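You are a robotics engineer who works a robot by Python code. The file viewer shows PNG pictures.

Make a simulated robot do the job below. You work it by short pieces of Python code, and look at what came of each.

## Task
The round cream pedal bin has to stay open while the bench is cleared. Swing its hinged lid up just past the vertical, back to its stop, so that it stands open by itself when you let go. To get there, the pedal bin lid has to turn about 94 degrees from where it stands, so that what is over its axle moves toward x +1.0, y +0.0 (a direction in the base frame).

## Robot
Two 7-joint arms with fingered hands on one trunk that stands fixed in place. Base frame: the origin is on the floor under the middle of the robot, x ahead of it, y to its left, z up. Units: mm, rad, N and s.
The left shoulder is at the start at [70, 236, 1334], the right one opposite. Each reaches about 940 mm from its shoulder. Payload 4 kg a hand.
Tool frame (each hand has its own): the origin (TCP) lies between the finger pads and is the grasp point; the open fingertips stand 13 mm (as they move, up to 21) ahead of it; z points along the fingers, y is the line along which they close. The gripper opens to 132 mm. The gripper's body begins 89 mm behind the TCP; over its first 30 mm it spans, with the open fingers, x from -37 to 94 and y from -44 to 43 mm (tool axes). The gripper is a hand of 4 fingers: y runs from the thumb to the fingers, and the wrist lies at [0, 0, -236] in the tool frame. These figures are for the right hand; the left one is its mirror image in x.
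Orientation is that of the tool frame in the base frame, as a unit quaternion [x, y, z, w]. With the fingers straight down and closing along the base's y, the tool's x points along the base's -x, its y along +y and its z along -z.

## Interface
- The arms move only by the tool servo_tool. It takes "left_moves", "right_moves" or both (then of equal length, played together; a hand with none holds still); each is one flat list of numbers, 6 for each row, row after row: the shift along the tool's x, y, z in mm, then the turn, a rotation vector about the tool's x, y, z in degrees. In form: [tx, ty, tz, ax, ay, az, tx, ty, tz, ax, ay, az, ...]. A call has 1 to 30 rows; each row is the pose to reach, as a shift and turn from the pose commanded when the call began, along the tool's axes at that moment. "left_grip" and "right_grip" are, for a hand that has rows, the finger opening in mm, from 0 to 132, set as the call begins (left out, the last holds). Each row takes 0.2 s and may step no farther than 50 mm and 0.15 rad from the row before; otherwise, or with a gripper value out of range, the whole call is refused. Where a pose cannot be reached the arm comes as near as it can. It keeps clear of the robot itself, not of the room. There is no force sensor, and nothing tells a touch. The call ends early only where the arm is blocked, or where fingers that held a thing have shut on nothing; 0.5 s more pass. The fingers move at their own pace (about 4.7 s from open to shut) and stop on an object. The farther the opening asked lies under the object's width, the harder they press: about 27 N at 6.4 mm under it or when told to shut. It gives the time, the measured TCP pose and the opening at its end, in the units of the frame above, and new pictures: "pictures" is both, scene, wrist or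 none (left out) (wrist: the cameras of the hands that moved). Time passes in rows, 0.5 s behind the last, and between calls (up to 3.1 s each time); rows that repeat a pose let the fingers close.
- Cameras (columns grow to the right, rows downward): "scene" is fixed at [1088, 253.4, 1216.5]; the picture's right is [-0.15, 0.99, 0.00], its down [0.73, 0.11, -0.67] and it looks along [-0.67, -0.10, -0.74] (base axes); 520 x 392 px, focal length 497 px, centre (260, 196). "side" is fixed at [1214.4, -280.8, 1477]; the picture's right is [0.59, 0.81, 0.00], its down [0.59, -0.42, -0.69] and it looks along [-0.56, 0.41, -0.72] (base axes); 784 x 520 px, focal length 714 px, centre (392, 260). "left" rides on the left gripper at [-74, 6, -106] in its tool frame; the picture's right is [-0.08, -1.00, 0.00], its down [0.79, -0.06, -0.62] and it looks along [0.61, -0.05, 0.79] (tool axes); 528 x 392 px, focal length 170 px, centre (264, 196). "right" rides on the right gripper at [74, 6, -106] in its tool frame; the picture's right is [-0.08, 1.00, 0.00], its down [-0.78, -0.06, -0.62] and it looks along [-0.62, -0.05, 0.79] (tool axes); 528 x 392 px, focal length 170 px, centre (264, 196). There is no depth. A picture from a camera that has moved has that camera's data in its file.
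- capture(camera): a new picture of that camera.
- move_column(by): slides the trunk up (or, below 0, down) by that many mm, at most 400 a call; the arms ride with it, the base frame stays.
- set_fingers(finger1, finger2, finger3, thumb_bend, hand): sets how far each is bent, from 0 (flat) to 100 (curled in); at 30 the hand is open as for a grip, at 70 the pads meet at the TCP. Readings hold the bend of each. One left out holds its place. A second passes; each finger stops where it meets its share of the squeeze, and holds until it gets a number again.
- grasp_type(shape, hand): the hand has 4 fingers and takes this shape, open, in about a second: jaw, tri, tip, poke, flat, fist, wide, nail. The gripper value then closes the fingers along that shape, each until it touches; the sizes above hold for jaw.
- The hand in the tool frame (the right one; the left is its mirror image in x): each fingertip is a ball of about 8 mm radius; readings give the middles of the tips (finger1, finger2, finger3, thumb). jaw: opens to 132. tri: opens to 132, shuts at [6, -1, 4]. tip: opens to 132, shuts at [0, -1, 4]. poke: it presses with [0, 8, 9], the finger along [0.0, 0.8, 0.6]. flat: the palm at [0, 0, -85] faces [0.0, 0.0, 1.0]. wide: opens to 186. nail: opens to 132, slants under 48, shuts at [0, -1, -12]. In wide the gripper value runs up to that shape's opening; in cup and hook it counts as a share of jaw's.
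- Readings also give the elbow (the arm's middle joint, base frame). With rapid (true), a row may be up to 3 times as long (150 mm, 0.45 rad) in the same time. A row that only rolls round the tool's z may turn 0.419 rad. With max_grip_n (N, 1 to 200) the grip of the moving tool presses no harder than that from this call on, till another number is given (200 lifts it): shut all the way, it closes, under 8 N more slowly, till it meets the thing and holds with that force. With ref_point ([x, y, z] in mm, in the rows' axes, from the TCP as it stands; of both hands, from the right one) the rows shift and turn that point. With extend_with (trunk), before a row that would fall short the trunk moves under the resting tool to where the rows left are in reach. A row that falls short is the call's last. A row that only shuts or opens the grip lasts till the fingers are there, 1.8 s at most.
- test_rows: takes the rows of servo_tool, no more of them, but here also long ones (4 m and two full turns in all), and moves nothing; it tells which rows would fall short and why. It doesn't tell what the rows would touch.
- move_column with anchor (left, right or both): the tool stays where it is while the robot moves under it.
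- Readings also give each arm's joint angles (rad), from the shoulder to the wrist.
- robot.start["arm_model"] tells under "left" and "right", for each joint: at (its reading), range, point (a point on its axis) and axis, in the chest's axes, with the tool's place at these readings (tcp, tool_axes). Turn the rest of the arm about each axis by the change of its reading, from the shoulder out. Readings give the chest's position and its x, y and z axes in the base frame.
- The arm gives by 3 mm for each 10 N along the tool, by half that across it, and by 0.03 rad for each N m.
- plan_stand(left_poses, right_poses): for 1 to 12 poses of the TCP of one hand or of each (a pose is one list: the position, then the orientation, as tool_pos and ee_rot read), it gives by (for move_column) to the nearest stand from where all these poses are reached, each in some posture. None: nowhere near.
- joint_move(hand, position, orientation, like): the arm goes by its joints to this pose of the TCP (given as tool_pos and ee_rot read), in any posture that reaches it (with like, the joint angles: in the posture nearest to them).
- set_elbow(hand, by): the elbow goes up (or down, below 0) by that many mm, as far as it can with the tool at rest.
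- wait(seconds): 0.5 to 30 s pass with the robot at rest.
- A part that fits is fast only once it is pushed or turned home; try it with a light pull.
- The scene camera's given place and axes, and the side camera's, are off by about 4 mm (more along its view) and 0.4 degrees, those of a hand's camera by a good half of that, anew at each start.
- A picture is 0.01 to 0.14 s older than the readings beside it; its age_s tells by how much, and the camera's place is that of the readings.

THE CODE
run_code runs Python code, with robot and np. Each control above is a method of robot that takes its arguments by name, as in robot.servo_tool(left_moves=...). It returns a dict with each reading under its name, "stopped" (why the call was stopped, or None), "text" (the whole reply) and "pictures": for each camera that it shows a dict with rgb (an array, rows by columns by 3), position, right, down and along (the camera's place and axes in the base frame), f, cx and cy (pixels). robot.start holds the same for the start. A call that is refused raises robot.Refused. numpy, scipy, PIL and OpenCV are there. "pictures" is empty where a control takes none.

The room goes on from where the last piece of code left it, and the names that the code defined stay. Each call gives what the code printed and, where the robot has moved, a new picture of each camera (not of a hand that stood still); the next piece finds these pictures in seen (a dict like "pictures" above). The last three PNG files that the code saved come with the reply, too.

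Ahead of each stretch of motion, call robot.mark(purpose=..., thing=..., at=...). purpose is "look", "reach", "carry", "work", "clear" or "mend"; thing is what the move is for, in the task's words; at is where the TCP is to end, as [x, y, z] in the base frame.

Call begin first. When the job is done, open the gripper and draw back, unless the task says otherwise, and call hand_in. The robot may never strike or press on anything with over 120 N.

Request:
begin()

```text
The code runs in /workdir/runs/start0.
time_s: 0.0
left_tool_pos: [372.9, 311.0, 743.2]
left_ee_rot: [0.0, 1.0, -0.001, -0.001]
left_finger_gap: 131.9
left_shape: jaw
left_bend: [30.0, 30.0, 30.0, 30.0]
left_fingertips: [[-23.0, 73.9, 5.2], [-0.1, 74.2, 5.0], [23.9, 74.3, 5.2], [0.7, -76.4, 3.4]]
left_joint angles: [-0.23, -0.038, 0.195, 1.868, 0.145, -1.634, 1.227]
left_elbow: [19.7, 228.4, 988.7]
right_tool_pos: [333.0, -42.9, 743.9]
right_ee_rot: [-0.001, 1.0, -0.001, -0.001]
right_finger_gap: 131.8
right_shape: jaw
right_bend: [30.0, 30.0, 30.0, 30.0]
right_fingertips: [[22.5, 73.7, 5.0], [0.5, 74.0, 5.9], [-22.2, 73.7, 6.2], [0.1, -75.6, 3.9]]
right_joint angles: [-0.117, -0.152, -0.206, 1.681, -1.433, -1.744, 0.049]
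right_elbow: [60.5, -177.5, 990.4]
trunk travel left (down, up): [-814.0, 126.0]
chest position: [3.5, 1.0, 1333.9]
chest axes: [[1.0, -0.0002, -0.0015], [0.0002, 1.0, -0.0007], [0.0015, 0.0007, 1.0]]
at 0 s; pictures: scene, right, left, side
```

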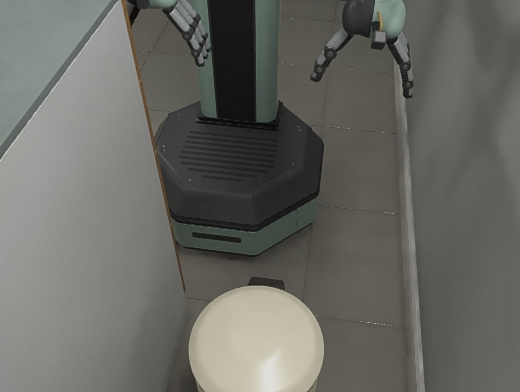

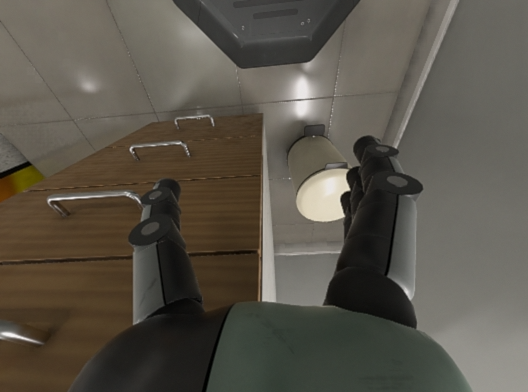

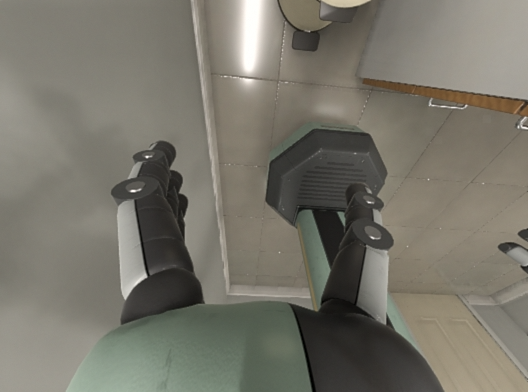

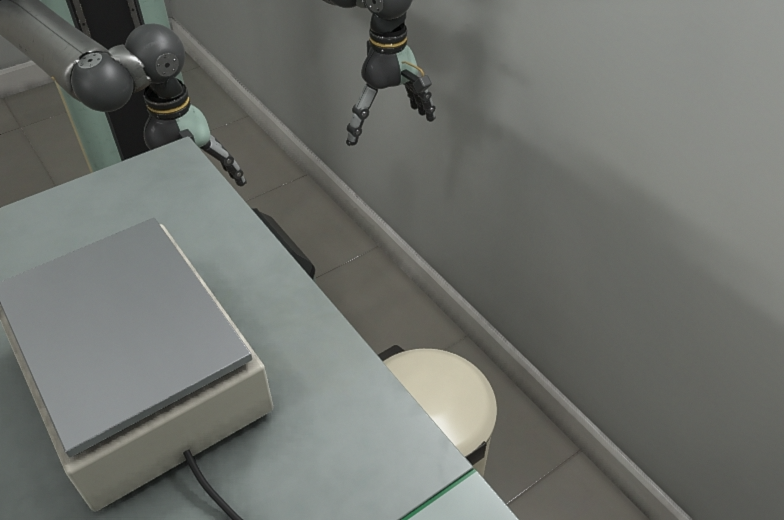

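```python
from PIL import Image
import json
print(robot.start.keys())
P=robot.start['pictures']
for k,v in P.items():
    print(k,{a:(b if a!='rgb' else b.shape) for a,b in v.items()})
print(robot.start['arm_model'])
def crop(p,box,s,name):
    im=Image.fromarray(p['rgb']).crop(box); im=im.resize((im.width*s,im.height*s),Image.BICUBIC); im.save(name)
crop(P['scene'],(170,262,350,392),6,'a.png')
crop(P['side'],(360,330,520,490),6,'b.png')
crop(P['right'],(270,110,390,240),7,'c.png')
```

```text
dict_keys(['stopped', 'text', 'time_s', 'left_tool_pos', 'left_ee_rot', 'left_finger_gap', 'left_shape', 'left_bend', 'left_fingertips', 'left_joint angles', 'left_elbow', 'right_tool_pos', 'right_ee_rot', 'right_finger_gap', 'right_shape', 'right_bend', 'right_fingertips', 'right_joint angles', 'right_elbow', 'trunk travel left (down, up)', 'chest position', 'chest axes', 'pictures', 'arm_model'])
scene {'position': array([1088. ,  253.4, 1216.5]), 'right': array([-0.1483,  0.9889,  0.    ]), 'down': array([ 0.7309,  0.1096, -0.6736]), 'along': array([-0.6662, -0.0999, -0.7391]), 'f': 497.1, 'cx': 260.0, 'cy': 196.0, 'age_s': 0.135, 'rgb': (392, 520, 3)}
right {'position': array([259.3, -35.9, 848.8]), 'right': array([ 7.720e-02,  9.971e-01, -9.000e-04]), 'down': array([ 0.7862, -0.0603,  0.6149]), 'along': array([ 0.6131, -0.0482, -0.7886]), 'f': 169.5, 'cx': 264.0, 'cy': 196.0, 'age_s': 0.123, 'rgb': (392, 528, 3)}
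left {'position': array([444.6, 317.1, 849.6]), 'right': array([ 7.500e-02, -9.972e-01,  6.000e-04]), 'down': array([-0.7842, -0.0586,  0.6177]), 'along': array([-0.6159, -0.0468, -0.7864]), 'f': 169.5, 'cx': 264.0, 'cy': 196.0, 'age_s': 0.135, 'rgb': (392, 528, 3)}
side {'position': array([1214.4, -280.8, 1477. ]), 'right': array([0.586 , 0.8103, 0.    ]), 'down': array([ 0.5851, -0.4231, -0.6918]), 'along': array([-0.5606,  0.4054, -0.7221]), 'f': 714.3, 'cx': 392.0, 'cy': 260.0, 'age_s': 0.121, 'rgb': (520, 784, 3)}
{'left': {'at': [-0.23056, -0.03752, 0.19635, 1.86698, 0.14521, -1.63398, 1.22627], 'range': [[-1.15192, 2.96706], [-0.40143, 2.56563], [-2.56563, 2.56563], [0.03491, 2.51327], [-1.46608, 1.46608], [-2.00713, 2.00713], [-3.00197, 3.00197]], 'point': [[67.9, 161.4, 0.5], [67.9, 234.6, 0.5], [44.3, 230.8, -100.9], [19.1, 227.9, -344.7], [295.1, 283.9, -358.0], [368.8, 310.4, -352.9], [368.9, 310.4, -407.9]], 'axis': [[0.0, -1.0, -0.0007], [0.9739, 0.0001, -0.227], [0.2269, 0.0369, 0.9732], [0.1983, -0.9801, -0.009], [-0.0613, -0.0216, 0.9979], [0.3378, -0.9412, 0.0004], [-0.0019, -0.0002, 1.0]], 'slides': [False, False, False, False, False, False, False], 'tcp': [369.2, 310.4, -589.3], 'tool_axes': [[-1.0, 0.0, -0.0019], [0.0, 1.0, 0.0002], [0.0019, 0.0002, -1.0]]}, 'right': {'at': [-0.11659, -0.15132, -0.20577, 1.67988, -1.43257, -1.74411, 0.04957], 'range': [[-1.15192, 2.96706], [-0.40143, 2.56563], [-2.56563, 2.56563], [0.03491, 2.51327], [-1.46608, 1.46608], [-2.00713, 2.00713], [-3.00197, 3.00197]], 'point': [[67.9, -163.1, 0.3], [67.9, -236.4, 0.2], [56.1, -220.6, -102.1], [59.1, -177.4, -343.4], [334.2, -120.4, -367.1], [330.4, -43.2, -353.6], [330.5, -43.2, -408.6]], 'axis': [[0.0, -1.0, -0.0007], [-0.9934, -0.0001, 0.1149], [-0.1135, 0.1514, -0.9819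], [0.186, -0.9676, -0.1707], [-0.0066, 0.1725, -0.985], [0.9988, 0.0492, 0.002], [0.0019, 0.0003, -1.0]], 'slides': [False, False, False, False, False, False, False], 'tcp': [330.8, -43.1, -589.9], 'tool_axes': [[-1.0, 0.0004, -0.0019], [0.0004, 1.0, 0.0003], [0.0019, 0.0003, -1.0]]}}
at 0 s; pictures: a.png, b.png, c.png
```

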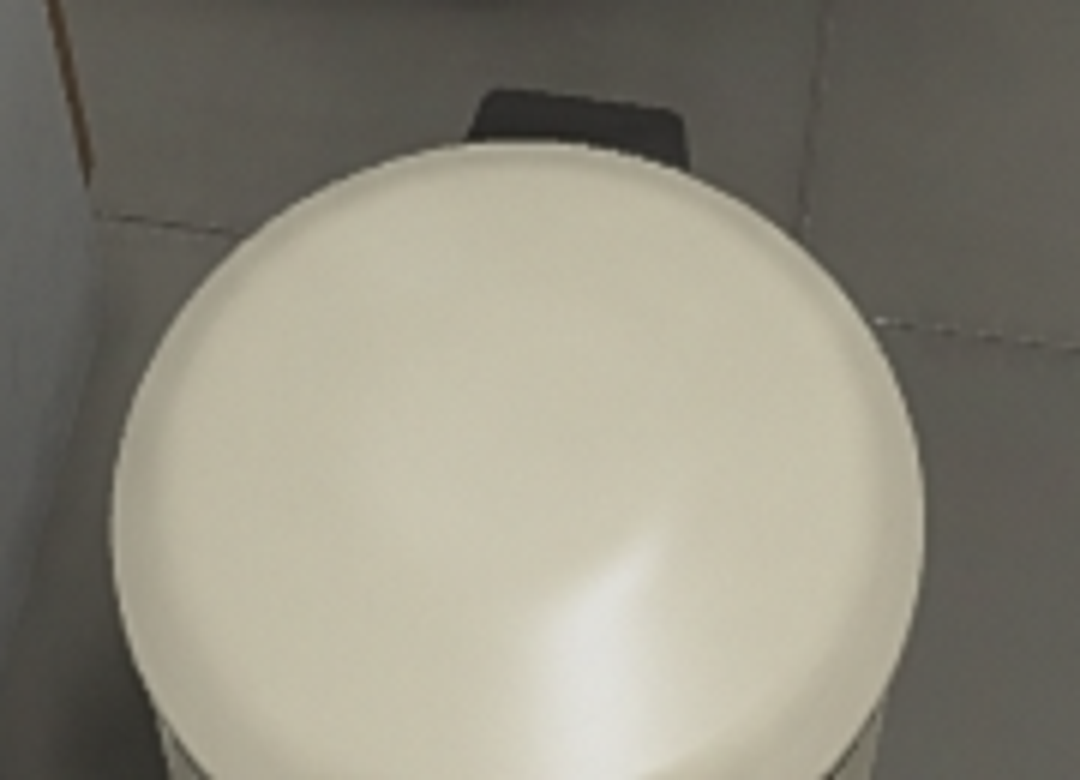

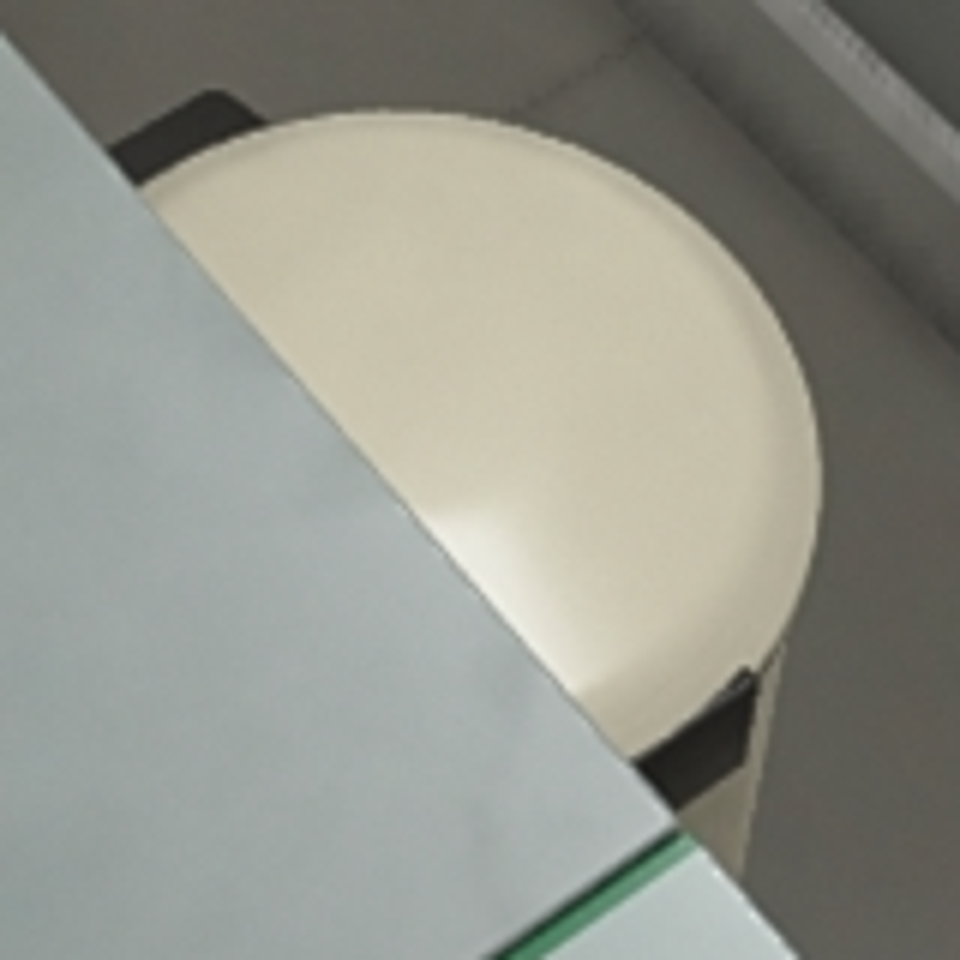

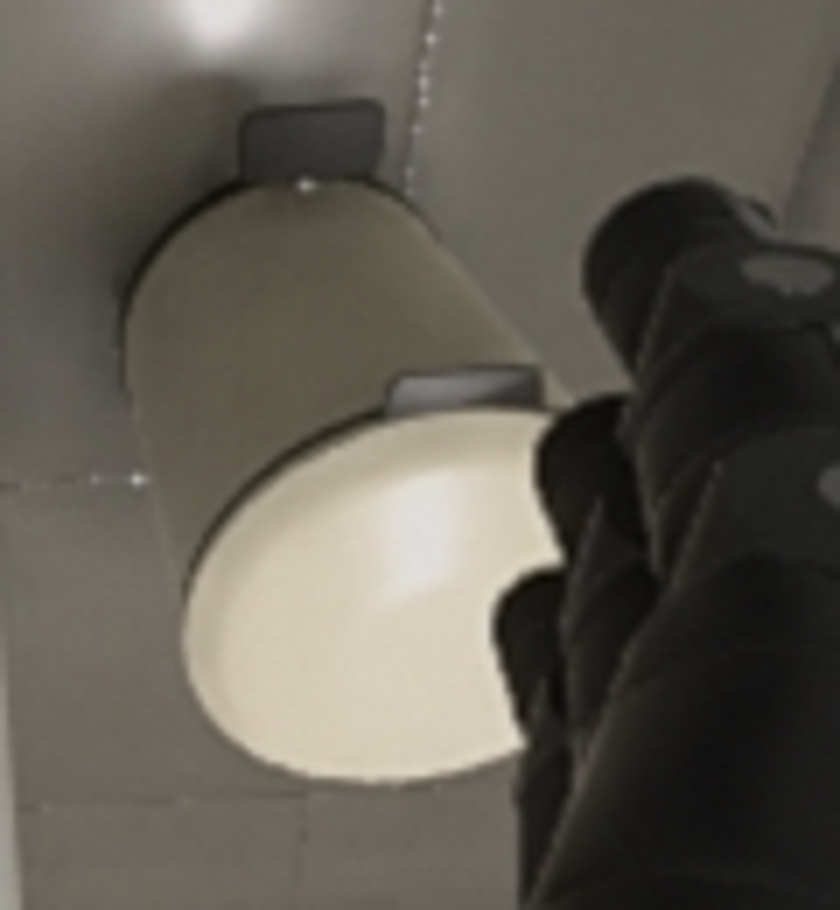

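```python
def avg(cam,n=5):
    ps=[robot.capture(camera=cam)['pictures'][cam] for i in range(n)]
    p=dict(ps[0]); p['rgb']=np.mean([q['rgb'] for q in ps],0).round().astype(np.uint8); return p
A={c:avg(c,3) for c in ['scene','side','left','right']}
def crop(p,box,s,name,g=1.0):
    a=(255*(p['rgb']/255.)**g).astype(np.uint8)
    im=Image.fromarray(a).crop(box); im=im.resize((im.width*s,im.height*s),Image.BICUBIC); im.save(name)
crop(A['left'],(270,0,390,60),9,'a.png',0.7)
crop(A['scene'],(235,265,300,305),16,'b.png',0.6)
crop(A['side'],(370,335,420,370),20,'c.png',0.6)
```

```text
at 0 s; pictures: a.png, b.png, c.png
```

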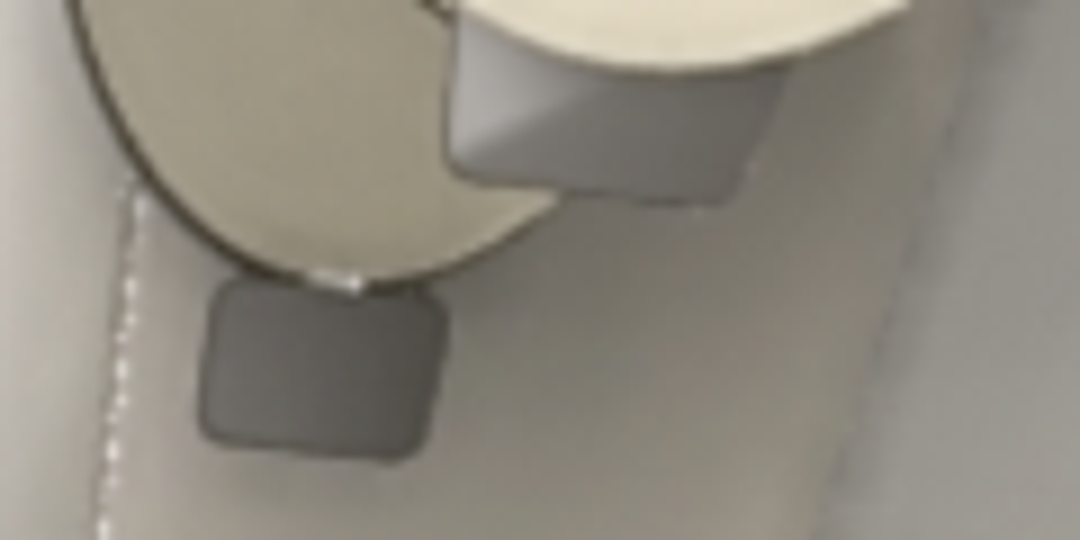

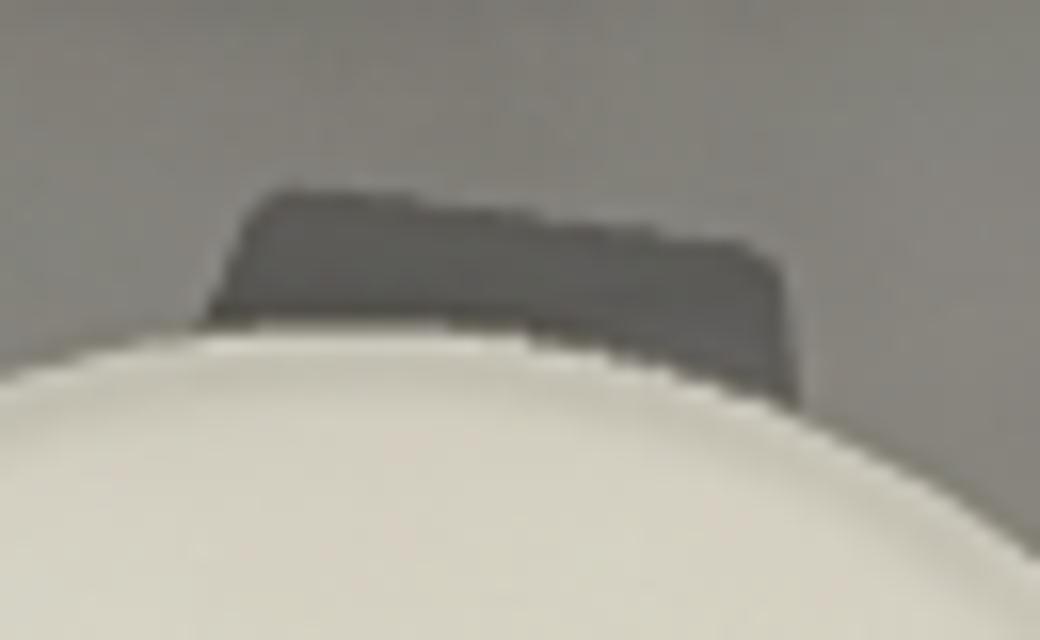

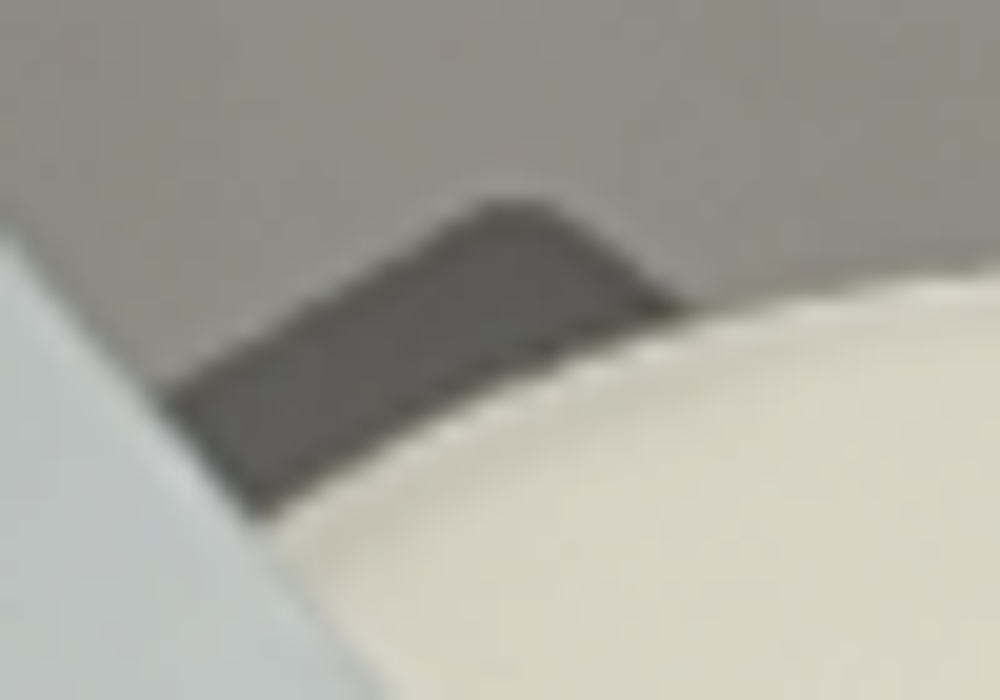

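```python
def ray(p,u,v):
    d=p['along']+p['right']*(u-p['cx'])/p['f']+p['down']*(v-p['cy'])/p['f']; return np.array(p['position'],float),d/np.linalg.norm(d)
def proj(p,X):
    d=np.asarray(X,float)-p['position']; z=d@p['along']
    return np.stack([p['cx']+p['f']*(d@p['right'])/z,p['cy']+p['f']*(d@p['down'])/z],-1)
def tri(obs):
    M=np.zeros((3,3));b=np.zeros(3)
    for p,u,v in obs:
        o,d=ray(p,u,v);Q=np.eye(3)-np.outer(d,d);M+=Q;b+=Q@o
    X=np.linalg.solve(M,b)
    return X,[np.round(proj(p,X)-[u,v],1) for p,u,v in obs]
def onz(p,u,v,z):
    o,d=ray(p,u,v);return o+d*(z-o[2])/d[2]
# tab +y front corner
print(tri([(A['scene'],235+778/16,265+245/16),(A['side'],370+520/20,335+185/20),(A['left'],270+440/9,180/9),(A['right'],270+540/7,110+364/7)]))
print(tri([(A['scene'],235+262/16,265+184/16),(A['left'],270+732/9,210/9),(A['right'],270+392/7,110+372/7)]))
# tab roots
print(tri([(A['scene'],235+800/16,265+405/16),(A['side'],370+690/20,335+310/20),(A['left'],270+455/9,10/9)]))
print(tri([(A['scene'],235+200/16,265+330/16),(A['left'],270+792/9,62/9),(A['right'],270+385/7,110+415/7)]))
# pedal
print(tri([(A['left'],270+195/9,440/9),(A['right'],270+385/7,110+98/7)]))
print(tri([(A['left'],270+420/9,465/9),(A['right'],270+240/7,110+108/7)]))
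from scipy.optimize import least_squares
rim={'scene':[(170+x/6,262+y/6) for x,y in [(112,520),(924,520),(520,141),(240,232),(800,235),(875,328),(150,362),(140,665),(895,665),(690,170),(350,172)]],
'side':[(360+x/6,330+y/6) for x,y in [(140,187),(265,127),(400,110),(520,122),(650,185),(760,300),(822,480),(800,600),(765,665)]],
'right':[(270+x/7,110+y/7) for x,y in [(183,640),(215,720),(290,768),(380,783),(480,765),(200,575),(270,480),(380,420),(480,407)]],
'left':[(270+x/9,y/9) for x,y in [(470,10),(560,52),(680,72),(800,52),(900,10)]]}
th=np.linspace(0,2*np.pi,1500)
def res(q):
    C=np.c_[q[0]+q[3]*np.cos(th),q[1]+q[3]*np.sin(th),q[2]+0*th];r=[]
    for c,pts in rim.items():
        uv=proj(A[c],C)
        for pt in pts: r.append(np.min(np.linalg.norm(uv-pt,axis=1)))
    return r
s=least_squares(res,[750,200,400,110],diff_step=1e-3);print(s.x,np.round(s.fun,1))
for z in (s.x[2]-10,s.x[2],s.x[2]+10):
    print(z,onz(A['side'],360+748/6,330+668/6,z),onz(A['side'],360+757/6,330+685/6,z),onz(A['side'],360+635/6,330+762/6,z))
# wall, bench
print('wall',onz(A['scene'],400,200,0),onz(A['scene'],408,380,0),onz(A['scene'],422,380,100))
print('bench',onz(A['scene'],186,296,0),tri([(A['scene'],122,0),(A['side'],189,138)]))
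print(tri([(A['scene'],185,292),(A['left'],360,78),(A['right'],263,113)]))
```

```text
(array([528.07766132, 215.76706175, 350.24220328]), [array([-1.2, -1.2]), array([-3.9,  1.4]), array([-2.5, -4.3]), array([ 1.4, -0.3])])
(array([526.62531082, 145.46646778, 348.31924626]), [array([-2.7, -1.7]), array([-2. , -2.7]), array([ 0.2, -0.6])])
(array([552.11714125, 221.45294475, 353.68184066]), [array([-1.1, -1.6]), array([-2.8,  0.8]), array([-3.3, -3.9])])
(array([549.41661116, 142.70855942, 350.01947871]), [array([-2.1, -2.1]), array([-2.6, -2.6]), array([-0.5, -0.2])])
(array([492.07136439, 220.56007506,  49.23773277]), [array([ 0.2, -0.3]), array([ 0.1, -0.2])])
(array([491.65069484, 128.8135196 ,  46.73376691]), [array([ 0.2, -0.4]), array([ 0.1, -0.2])])
[672.58587366 184.86489777 348.71212334 128.86703092] [1.6 2.2 2.  0.  0.7 1.2 1.6 1.5 2.  1.1 1.2 1.6 0.3 0.5 1.9 1.7 1.1 1.6
 1.1 0.6 0.5 0.7 0.7 0.8 0.6 0.4 0.3 0.7 1.7 2.1 0.4 2.  3.4 4.3]
338.7121233413457 [788.3055846  230.33569803 338.71212334] [794.09346199 228.80755476 338.71212334] [792.12376851 183.62978547 338.71212334]
348.7121233413457 [792.04887682 225.8453076  348.71212334] [797.78590699 224.33058926 348.71212334] [795.83351751 179.54971228 348.71212334]
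358.7121233413457 [795.79216905 221.35491718 358.71212334] [801.47835199 219.85362377 358.71212334] [799.54326651 175.46963908 358.71212334]
wall [-59.16333773 546.67434101   0.        ] [546.7057527  542.73449284   0.        ] [586.48400462 550.40961749 100.        ]
bench [396.59042503 -59.64305932   0.        ] (array([423.21492311, -44.99837598, 884.86353855]), [array([ 1.9, -8.4]), array([1.6, 8.9])])
(array([424.1231303 , -50.95076117,  65.55068898]), [array([-1.1,  0.4]), array([-0.3,  0.9]), array([0.6, 0.3])])
at 0 s; pictures: none, as the robot has not moved
```

```python
crop(A['side'],(0,0,280,230),4,'a.png',0.8)
crop(A['right'],(0,90,280,360),4,'b.png',0.7)
crop(A['left'],(340,40,528,290),5,'c.png',0.8)
print(tri([(A['left'],270+440/9,180/9),(A['right'],270+540/7,110+364/7)]))
print(tri([(A['left'],270+732/9,210/9),(A['right'],270+392/7,110+372/7)]))
print(tri([(A['scene'],235+778/16,265+245/16),(A['side'],370+520/20,335+185/20)]))
```

```text
(array([523.41792393, 209.30430651, 356.40628274]), [array([ 0.8, -1.3]), array([ 0.4, -0.6])])
(array([522.75936301, 142.17687951, 357.22664805]), [array([ 0.5, -0.7]), array([ 0.2, -0.3])])
(array([536.82514279, 219.01710173, 360.98426491]), [array([ 0. , -0.2]), array([0.1, 0.2])])
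at 0 s; pictures: a.png, b.png, c.png
```

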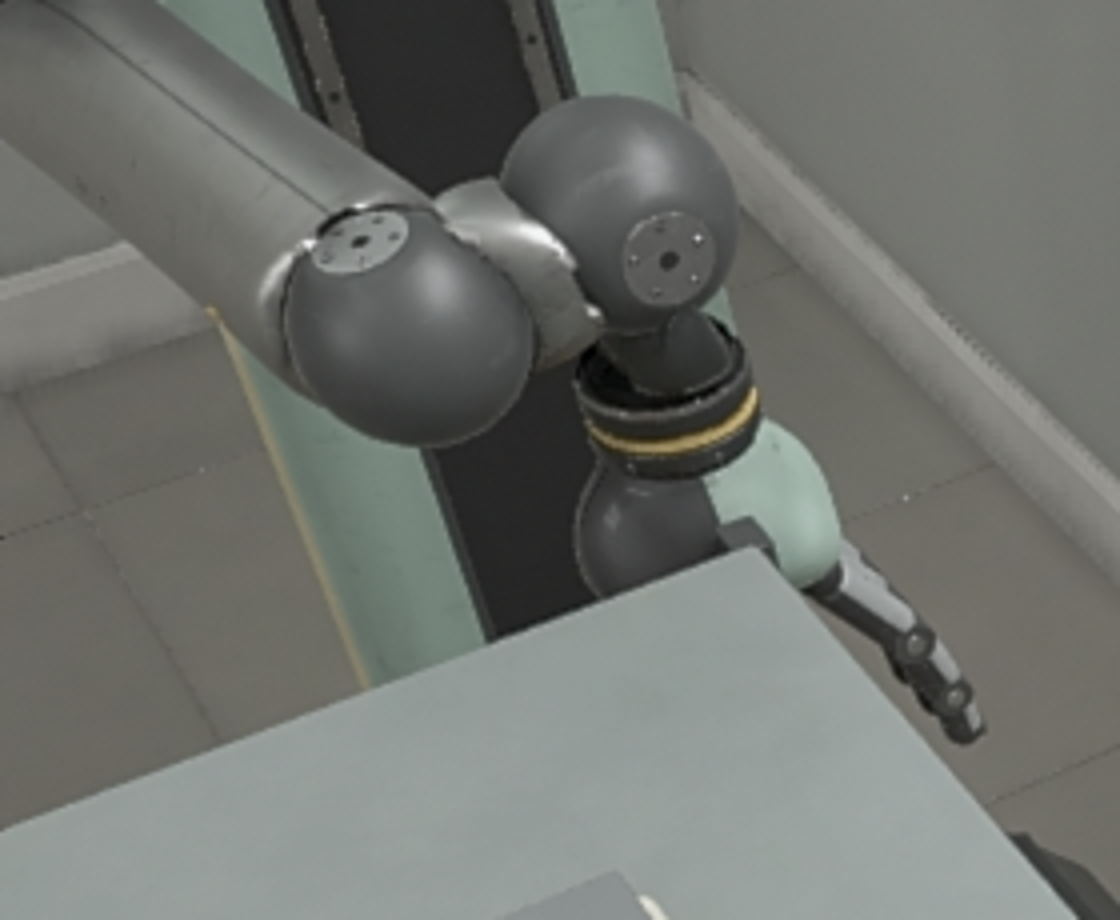

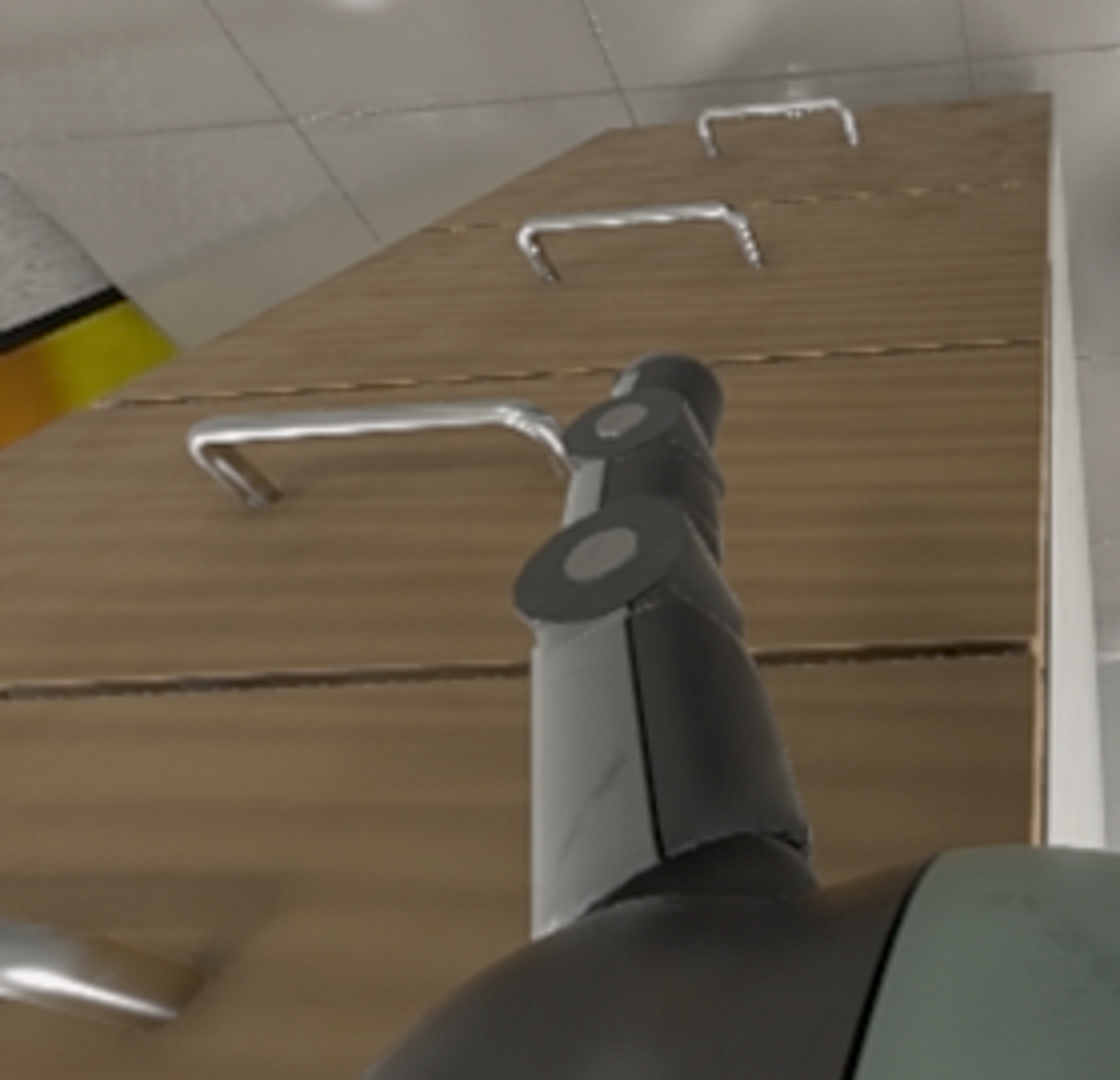

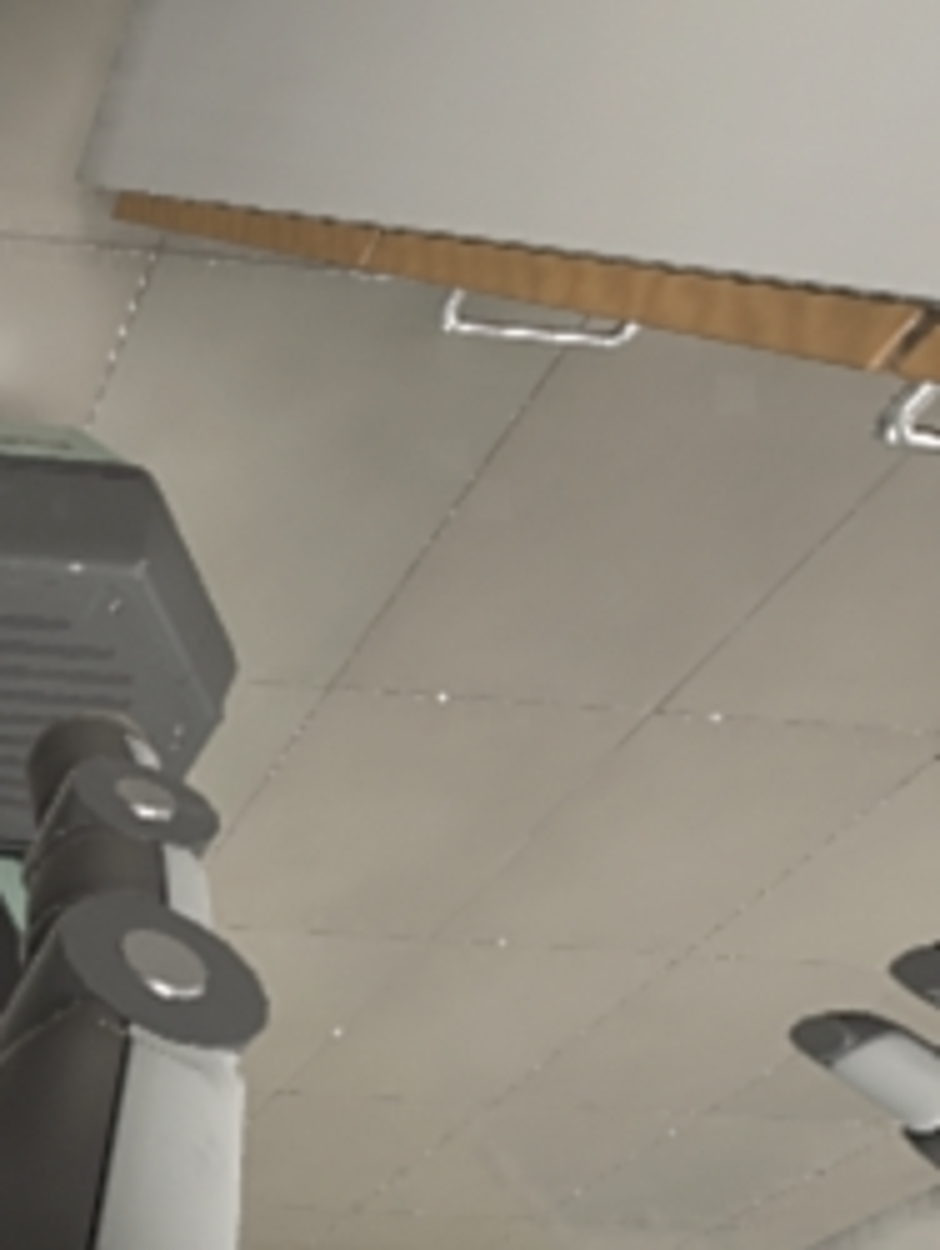

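```python
crop(A['scene'],(0,0,240,180),5,'a.png',0.8)
crop(A['scene'],(295,0,435,110),8,'b.png',0.7)
crop(A['side'],(320,0,460,160),7,'c.png',0.7)
```

```text
at 0 s; pictures: a.png, b.png, c.png
```

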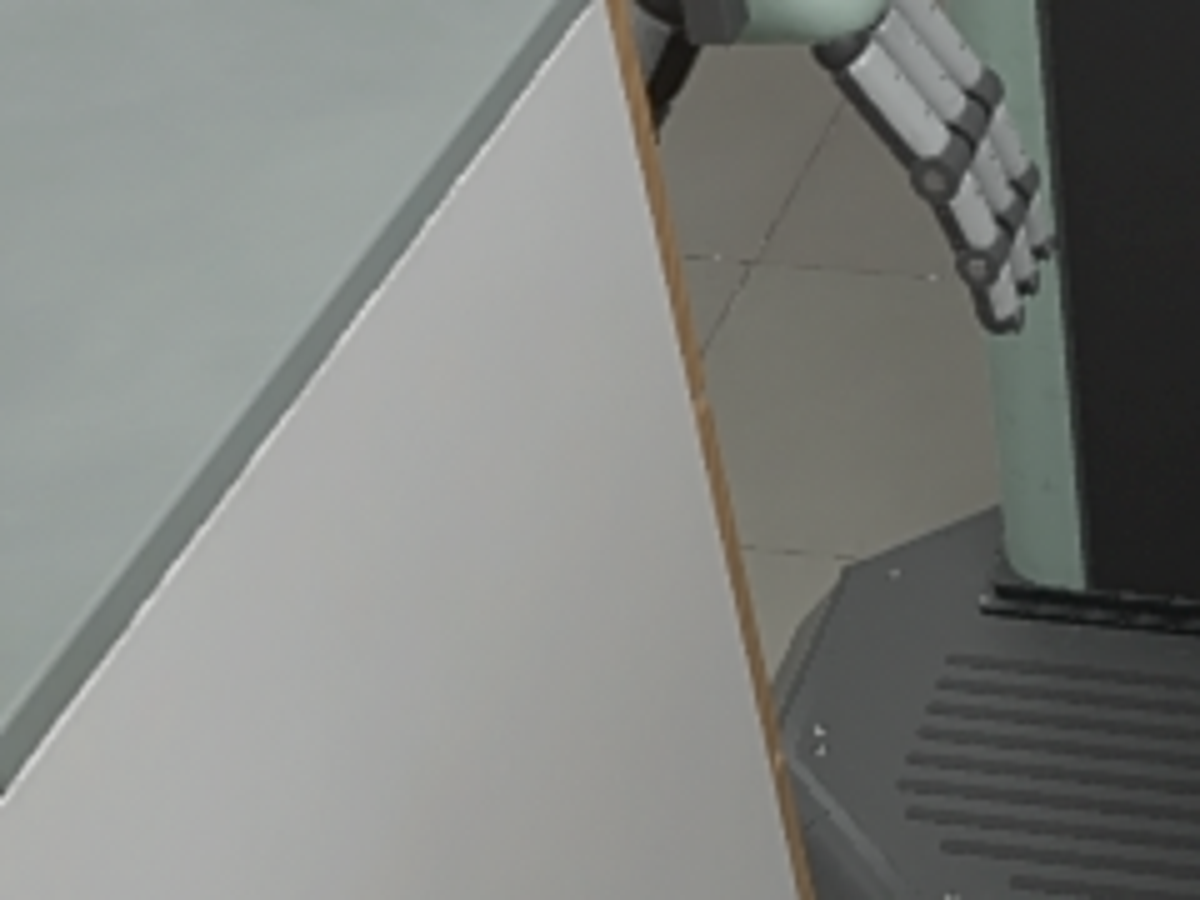

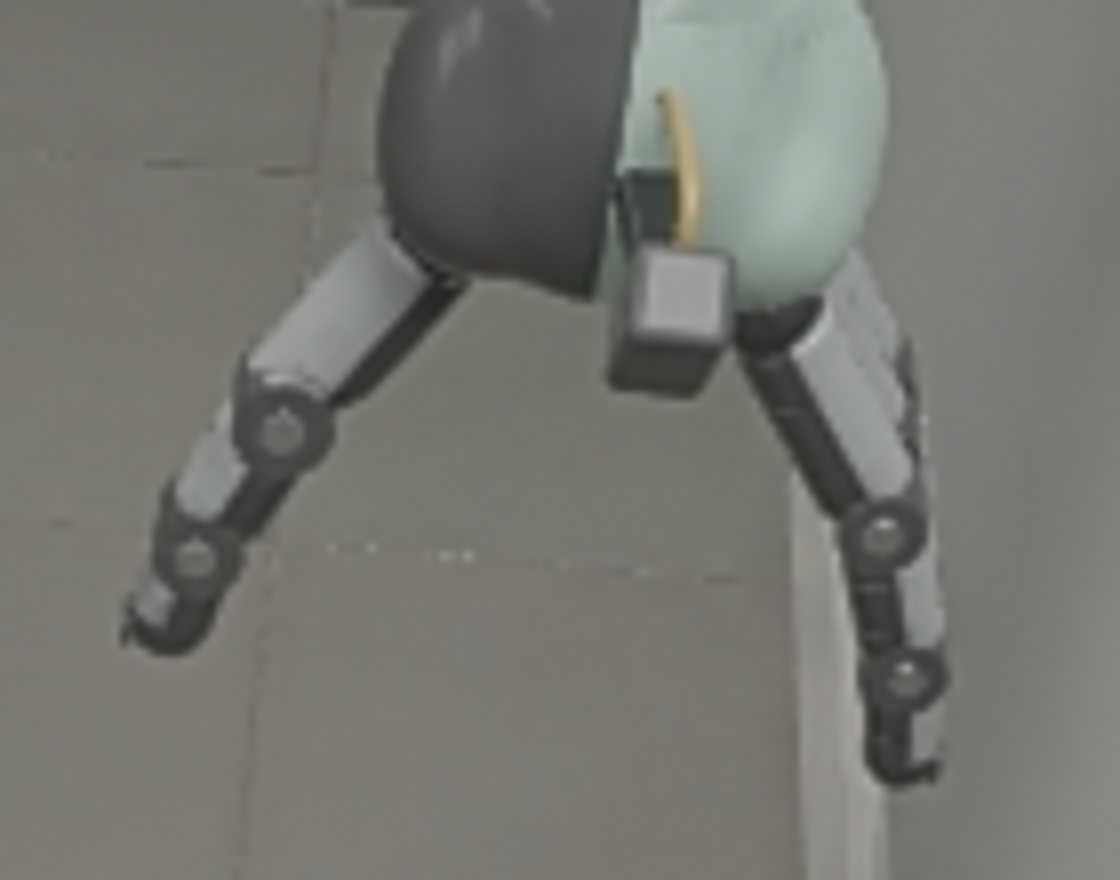

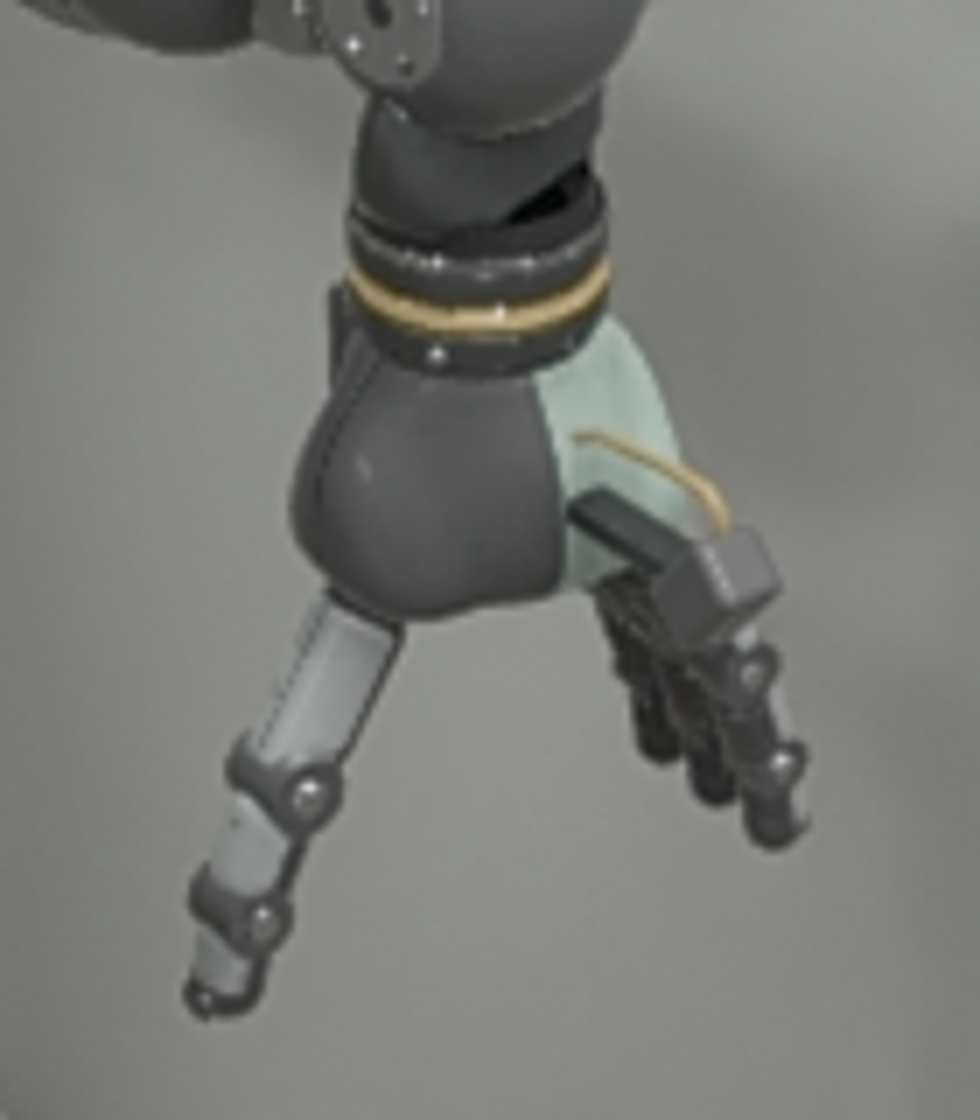

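```python
from scipy.spatial.transform import Rotation as Rot
S=robot.start
def tipw(r,h,i): return np.array(r[h+'_tool_pos'])+Rot.from_quat(r[h+'_ee_rot']).apply(r[h+'_fingertips'][i])
known=[('scene',tipw(S,'left',3),(295+168/8,618/8)),('scene',tipw(S,'left',0),(295+902/8,750/8)),('scene',tipw(S,'right',2),(1000/5,311/5)),
('side',tipw(S,'left',3),(320+228/7,984/7)),('side',tipw(S,'left',0),(320+775/7,820/7)),('side',tipw(S,'left',1),(320+716/7,776/7)),('side',tipw(S,'left',2),(320+660/7,733/7)),('side',tipw(S,'right',2),(964/4,725/4))]
for c,X,uv in known: print(c,np.round(proj(A[c],X)-uv,1))
pts={'tabL':[('scene',235+778/16,265+245/16),('side',370+520/20,335+185/20),('left',270+440/9,180/9),('right',270+540/7,110+364/7)],
'tabR':[('scene',235+262/16,265+184/16),('left',270+732/9,210/9),('right',270+392/7,110+372/7)],
'pedL':[('left',270+195/9,440/9),('right',270+385/7,110+98/7)],
'pedR':[('left',270+420/9,465/9),('right',270+240/7,110+108/7)],
'dr0':[('scene',170+93/6,262+185/6),('left',340+110/5,40+217/5),('right',1048/4,90+93/4)],
'dr1':[('left',340+362/5,40+266/5),('right',1046/4,90+183/4)],
'dr2':[('scene',786/5,757/5),('left',340+878/5,40+369/5),('right',1043/4,90+341/4)],
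'dr3':[('scene',708/5,400/5),('right',1036/4,90+646/4)],
}
def adj(p,q):
    R=Rot.from_rotvec(np.radians(q[3:]));d=dict(p);d['position']=p['position']+q[:3]
    for k in('right','down','along'): d[k]=R.apply(p[k])
    return d
cams=['scene','side','left','right'];names=list(pts)
X0=[tri([(A[c],u,v) for c,u,v in pts[n]])[0] for n in names]
def f(x):
    C={c:adj(A[c],x[6*i:6*i+6]) for i,c in enumerate(cams)};r=[]
    for i,c in enumerate(cams):
        k=1 if i<2 else .55
        r+=list(x[6*i:6*i+3]/(4*k))+list(x[6*i+3:6*i+6]/(.35*k))
    for c,X,uv in known: r+=list((proj(C[c],X)-uv)/0.8)
    for j,n in enumerate(names):
        for c,u,v in pts[n]: r+=list((proj(C[c],x[24+3*j:27+3*j])-[u,v])/0.6)
    return r
s=least_squares(f,np.r_[np.zeros(24),np.ravel(X0)])
print(np.round(s.x[:24].reshape(4,6),2));print(np.round(s.fun[24:],1))
for j,n in enumerate(names): print(n,s.x[24+3*j:27+3*j].round(1))
CQ={c:s.x[6*i:6*i+6] for i,c in enumerate(cams)}
B={c:adj(A[c],CQ[c]) for c in cams}
for z in (860,880,900,920):
    print(z,onz(B['side'],758/4,545/4,z).round(),onz(B['side'],0,830/4,z).round(),onz(B['side'],380,358,z).round(),onz(B['scene'],555/5,0,z).round(),onz(B['scene'],0,735/5,z).round())
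print('handle',tri([(B['left'],340+450/5,40+325/5),(B['right'],838/4,90+103/4)]),tri([(B['left'],340+890/5,40+435/5),(B['right'],728/4,90+210/4)]))
def ori(pitch,yaw=0):
    c,s_=np.cos(np.radians(pitch)),np.sin(np.radians(pitch))
    return Rot.from_euler('z',yaw,degrees=True)*Rot.from_matrix(np.array([[0,1,0],[s_,0,c],[c,0,-s_]]).T)
for p0,p1 in((10,45),(20,50),(30,50),(30,65),(15,75)):
    print(p0,p1,robot.plan_stand(left_poses=[[480,180,350]+list(ori(p0).as_quat()),[540,180,350]+list(ori(p0).as_quat()),[820,180,615]+list(ori(p1).as_quat())])['text'])
```

```text
scene [-3.6 -3.4]
scene [-3.5 -2.5]
scene [-4.1 -2.7]
side [-5.3  1.1]
side [-4.9  1.9]
side [-4.2  1.9]
side [-4.2  1.8]
side [-6.   1.8]
[[ 1.46 -1.87  1.97 -0.29  0.23  0.17]
 [ 0.64 -3.05 -0.09 -0.37  0.18  0.07]
 [ 3.28  0.41 -1.7   0.18 -0.16  0.24]
 [-0.99  0.91 -0.67 -0.01 -0.01 -0.09]]
[-0.1 -0.6 -0.   0.3 -0.1  0.7 -0.3 -0.5 -0.1 -0.   0.7  0.1  0.7  0.1
 -0.5  0.8  0.7  0.6 -0.5 -0.2  0.5  0.   0.2 -0.1  0.1  0.1 -0.   0.3
 -0.2  0.6 -0.3  0.3 -0.3  0.5 -0.3  0.3 -0.3  0.5 -0.3 -0.6 -0.5 -1.2
 -0.2 -0.6  0.3 -0.3  0.3 -0.6 -0.5 -0.6 -0.1 -0.5  0.3 -0.4  0.   0.
 -0.   0. ]
tabL [527.1 211.4 351.5]
tabR [527.4 143.8 351.6]
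pedL [497.1 223.6  37.4]
pedR [497.  130.6  33.9]
dr0 [420.2 -57.5  69.5]
dr1 [419.6 -55.  356.3]
dr2 [419.7 -53.7 576.9]
dr3 [421.  -53.5 738.1]
860 [363. -33. 860.] [ 359. -296.  860.] [843. -36. 860.] [391. -89. 860.] [734. -89. 860.]
880 [391. -41. 880.] [ 387. -296.  880.] [855. -44. 880.] [430. -70. 880.] [754. -70. 880.]
900 [418. -50. 900.] [ 414. -296.  900.] [867. -53. 900.] [469. -51. 900.] [773. -51. 900.]
920 [446. -58. 920.] [ 442. -295.  920.] [879. -61. 920.] [508. -32. 920.] [793. -32. 920.]
handle (array([ 383.71369105, -232.4321018 ,  223.90646946]), [array([-0.3,  0.2]), array([-0.1,  0.2])]) (array([ 384.33778566, -232.42582293,  469.49231774]), [array([ 0., -0.]), array([-0.,  0.])])
10 45 by: -500.0
20 50 by: -500.0
30 50 by: -500.0
30 65 by: -400.0
15 75 by: None
at 0 s; pictures: scene, side
```

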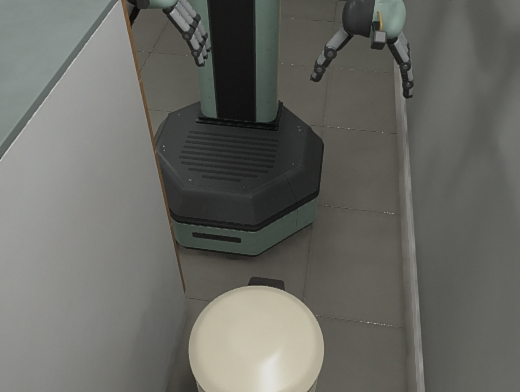

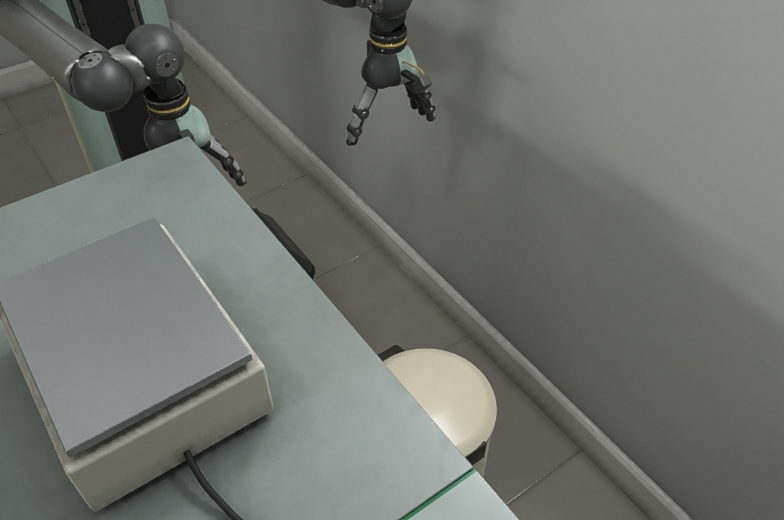

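```python
def res(q):
    C=np.c_[q[0]+q[3]*np.cos(th),q[1]+q[3]*np.sin(th),q[2]+0*th];r=[]
    for c,pp in rim.items():
        uv=proj(B[c],C)
        for pt in pp: r.append(np.min(np.linalg.norm(uv-pt,axis=1)))
    return r
s=least_squares(res,[672,180,350,128],diff_step=1e-3);print(s.x,np.round(s.fun,1))
for z in (335,345,355,365):
    print(z,onz(B['side'],360+748/6,330+668/6,z).round(),onz(B['side'],360+757/6,330+685/6,z).round(),onz(B['side'],360+635/6,330+762/6,z).round())
crop(avg('side',4),(455,425,505,475),20,'a.png',0.55)
AM=S['arm_model']['left']
def fk(q):
    R=Rot.identity();t=np.zeros(3);ps=[]
    for i in range(7):
        p=np.array(AM['point'][i]);a=np.array(AM['axis'][i]);Ri=Rot.from_rotvec(a/np.linalg.norm(a)*(q[i]-AM['at'][i]))
        ps.append(R.apply(p)+t)
        t=t+R.apply(p-Ri.apply(p));R=R*Ri
    return R.apply(AM['tcp'])+t,R*Rot.from_matrix(np.array(AM['tool_axes']).T),ps
lo,hi=np.array(AM['range']).T
def ik(p,R,chest,q0):
    def g(q):
        a,b,_=fk(q);return np.r_[a+chest-p,300*(b*R.inv()).as_rotvec(),1.0*(q-q0)]
    s=least_squares(g,np.clip(q0,lo+.02,hi-.02),bounds=(lo,hi));return s.x,np.linalg.norm(s.fun[:6])
for dz in (-300,-350,-400):
    ch=np.array(S['chest position'])+[0,0,dz];q=np.array(AM['at'])
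    for p,pi in (([480,178,380],30),([545,178,365],30),([570,178,490],35),([670,178,600],40),([820,178,630],45),([820,178,630],60)):
        q,e=ik(np.array(p),ori(pi),ch,q);print(dz,p,pi,q.round(2),round(e,1),(fk(q)[2][3]+ch).round())
```

```text
[672.29980957 177.19068173 354.66715697 125.80394478] [0.3 0.5 0.4 1.5 0.9 0.4 0.2 0.3 0.3 0.4 0.3 0.5 0.3 0.4 0.5 0.3 1.  0.3
 0.7 1.  0.5 0.7 0.5 0.1 0.3 0.8 0.2 0.7 0.3 0.4 0.4 0.  0.1 0.1]
335 [784. 220. 335.] [790. 219. 335.] [788. 173. 335.]
345 [788. 216. 345.] [794. 214. 345.] [792. 169. 345.]
355 [792. 211. 355.] [797. 210. 355.] [795. 165. 355.]
365 [795. 207. 365.] [801. 205. 365.] [799. 161. 365.]
-300 [480, 178, 380] 30 [-0.26  0.23 -0.54  1.39  0.47 -0.1   0.32] 0.0 [  9. 298. 697.]
-300 [545, 178, 365] 30 [-0.09  0.17 -0.52  1.19  0.4  -0.08  0.35] 0.0 [ 69. 279. 688.]
-300 [570, 178, 490] 35 [-0.13  0.27 -0.48  1.69  0.36 -0.57  0.25] 0.0 [ 54. 313. 695.]
-300 [670, 178, 600] 40 [ 0.15  0.18 -0.35  1.72  0.17 -0.98  0.24] 0.0 [152. 289. 699.]
-300 [820, 178, 630] 45 [ 0.62  0.03 -0.23  1.13  0.   -0.96  0.23] 0.0 [299. 241. 771.]
-300 [820, 178, 630] 60 [ 0.81 -0.02 -0.14  0.89 -0.06 -1.18  0.2 ] 0.0 [345. 224. 819.]
-350 [480, 178, 380] 30 [-0.34  0.25 -0.5   1.61  0.45 -0.22  0.24] 0.0 [-15. 306. 654.]
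-350 [545, 178, 365] 30 [-0.17  0.2  -0.48  1.43  0.38 -0.22  0.27] 0.0 [ 42. 290. 641.]
-350 [570, 178, 490] 35 [-0.16  0.25 -0.43  1.84  0.37 -0.7   0.17] 0.0 [ 46. 310. 645.]
-350 [670, 178, 600] 40 [ 0.17  0.14 -0.3   1.82  0.2  -1.11  0.14] 0.0 [159. 275. 649.]
-350 [820, 178, 630] 45 [ 0.64 -0.   -0.17  1.23  0.05 -1.08  0.12] 0.0 [304. 230. 725.]
-350 [820, 178, 630] 60 [ 0.83 -0.04 -0.11  0.99  0.02 -1.31  0.1 ] 0.0 [349. 218. 774.]
-400 [480, 178, 380] 30 [-0.4   0.25 -0.45  1.8   0.44 -0.33  0.15] 0.0 [-34. 308. 610.]
-400 [545, 178, 365] 30 [-0.23  0.21 -0.43  1.62  0.37 -0.34  0.2 ] 0.0 [ 23. 294. 594.]
-400 [570, 178, 490] 35 [-0.16  0.23 -0.39  1.98  0.39 -0.82  0.09] 0.0 [ 45. 302. 593.]
-400 [670, 178, 600] 40 [ 0.22  0.11 -0.29  1.9   0.28 -1.24  0.03] 0.0 [176. 265. 603.]
-400 [820, 178, 630] 45 [ 0.68 -0.03 -0.14  1.3   0.13 -1.2   0.01] 0.0 [314. 219. 684.]
-400 [820, 178, 630] 60 [ 0.87 -0.06 -0.11  1.06  0.11 -1.41  0.01] 0.0 [358. 212. 737.]
at 0 s; pictures: a.png
```

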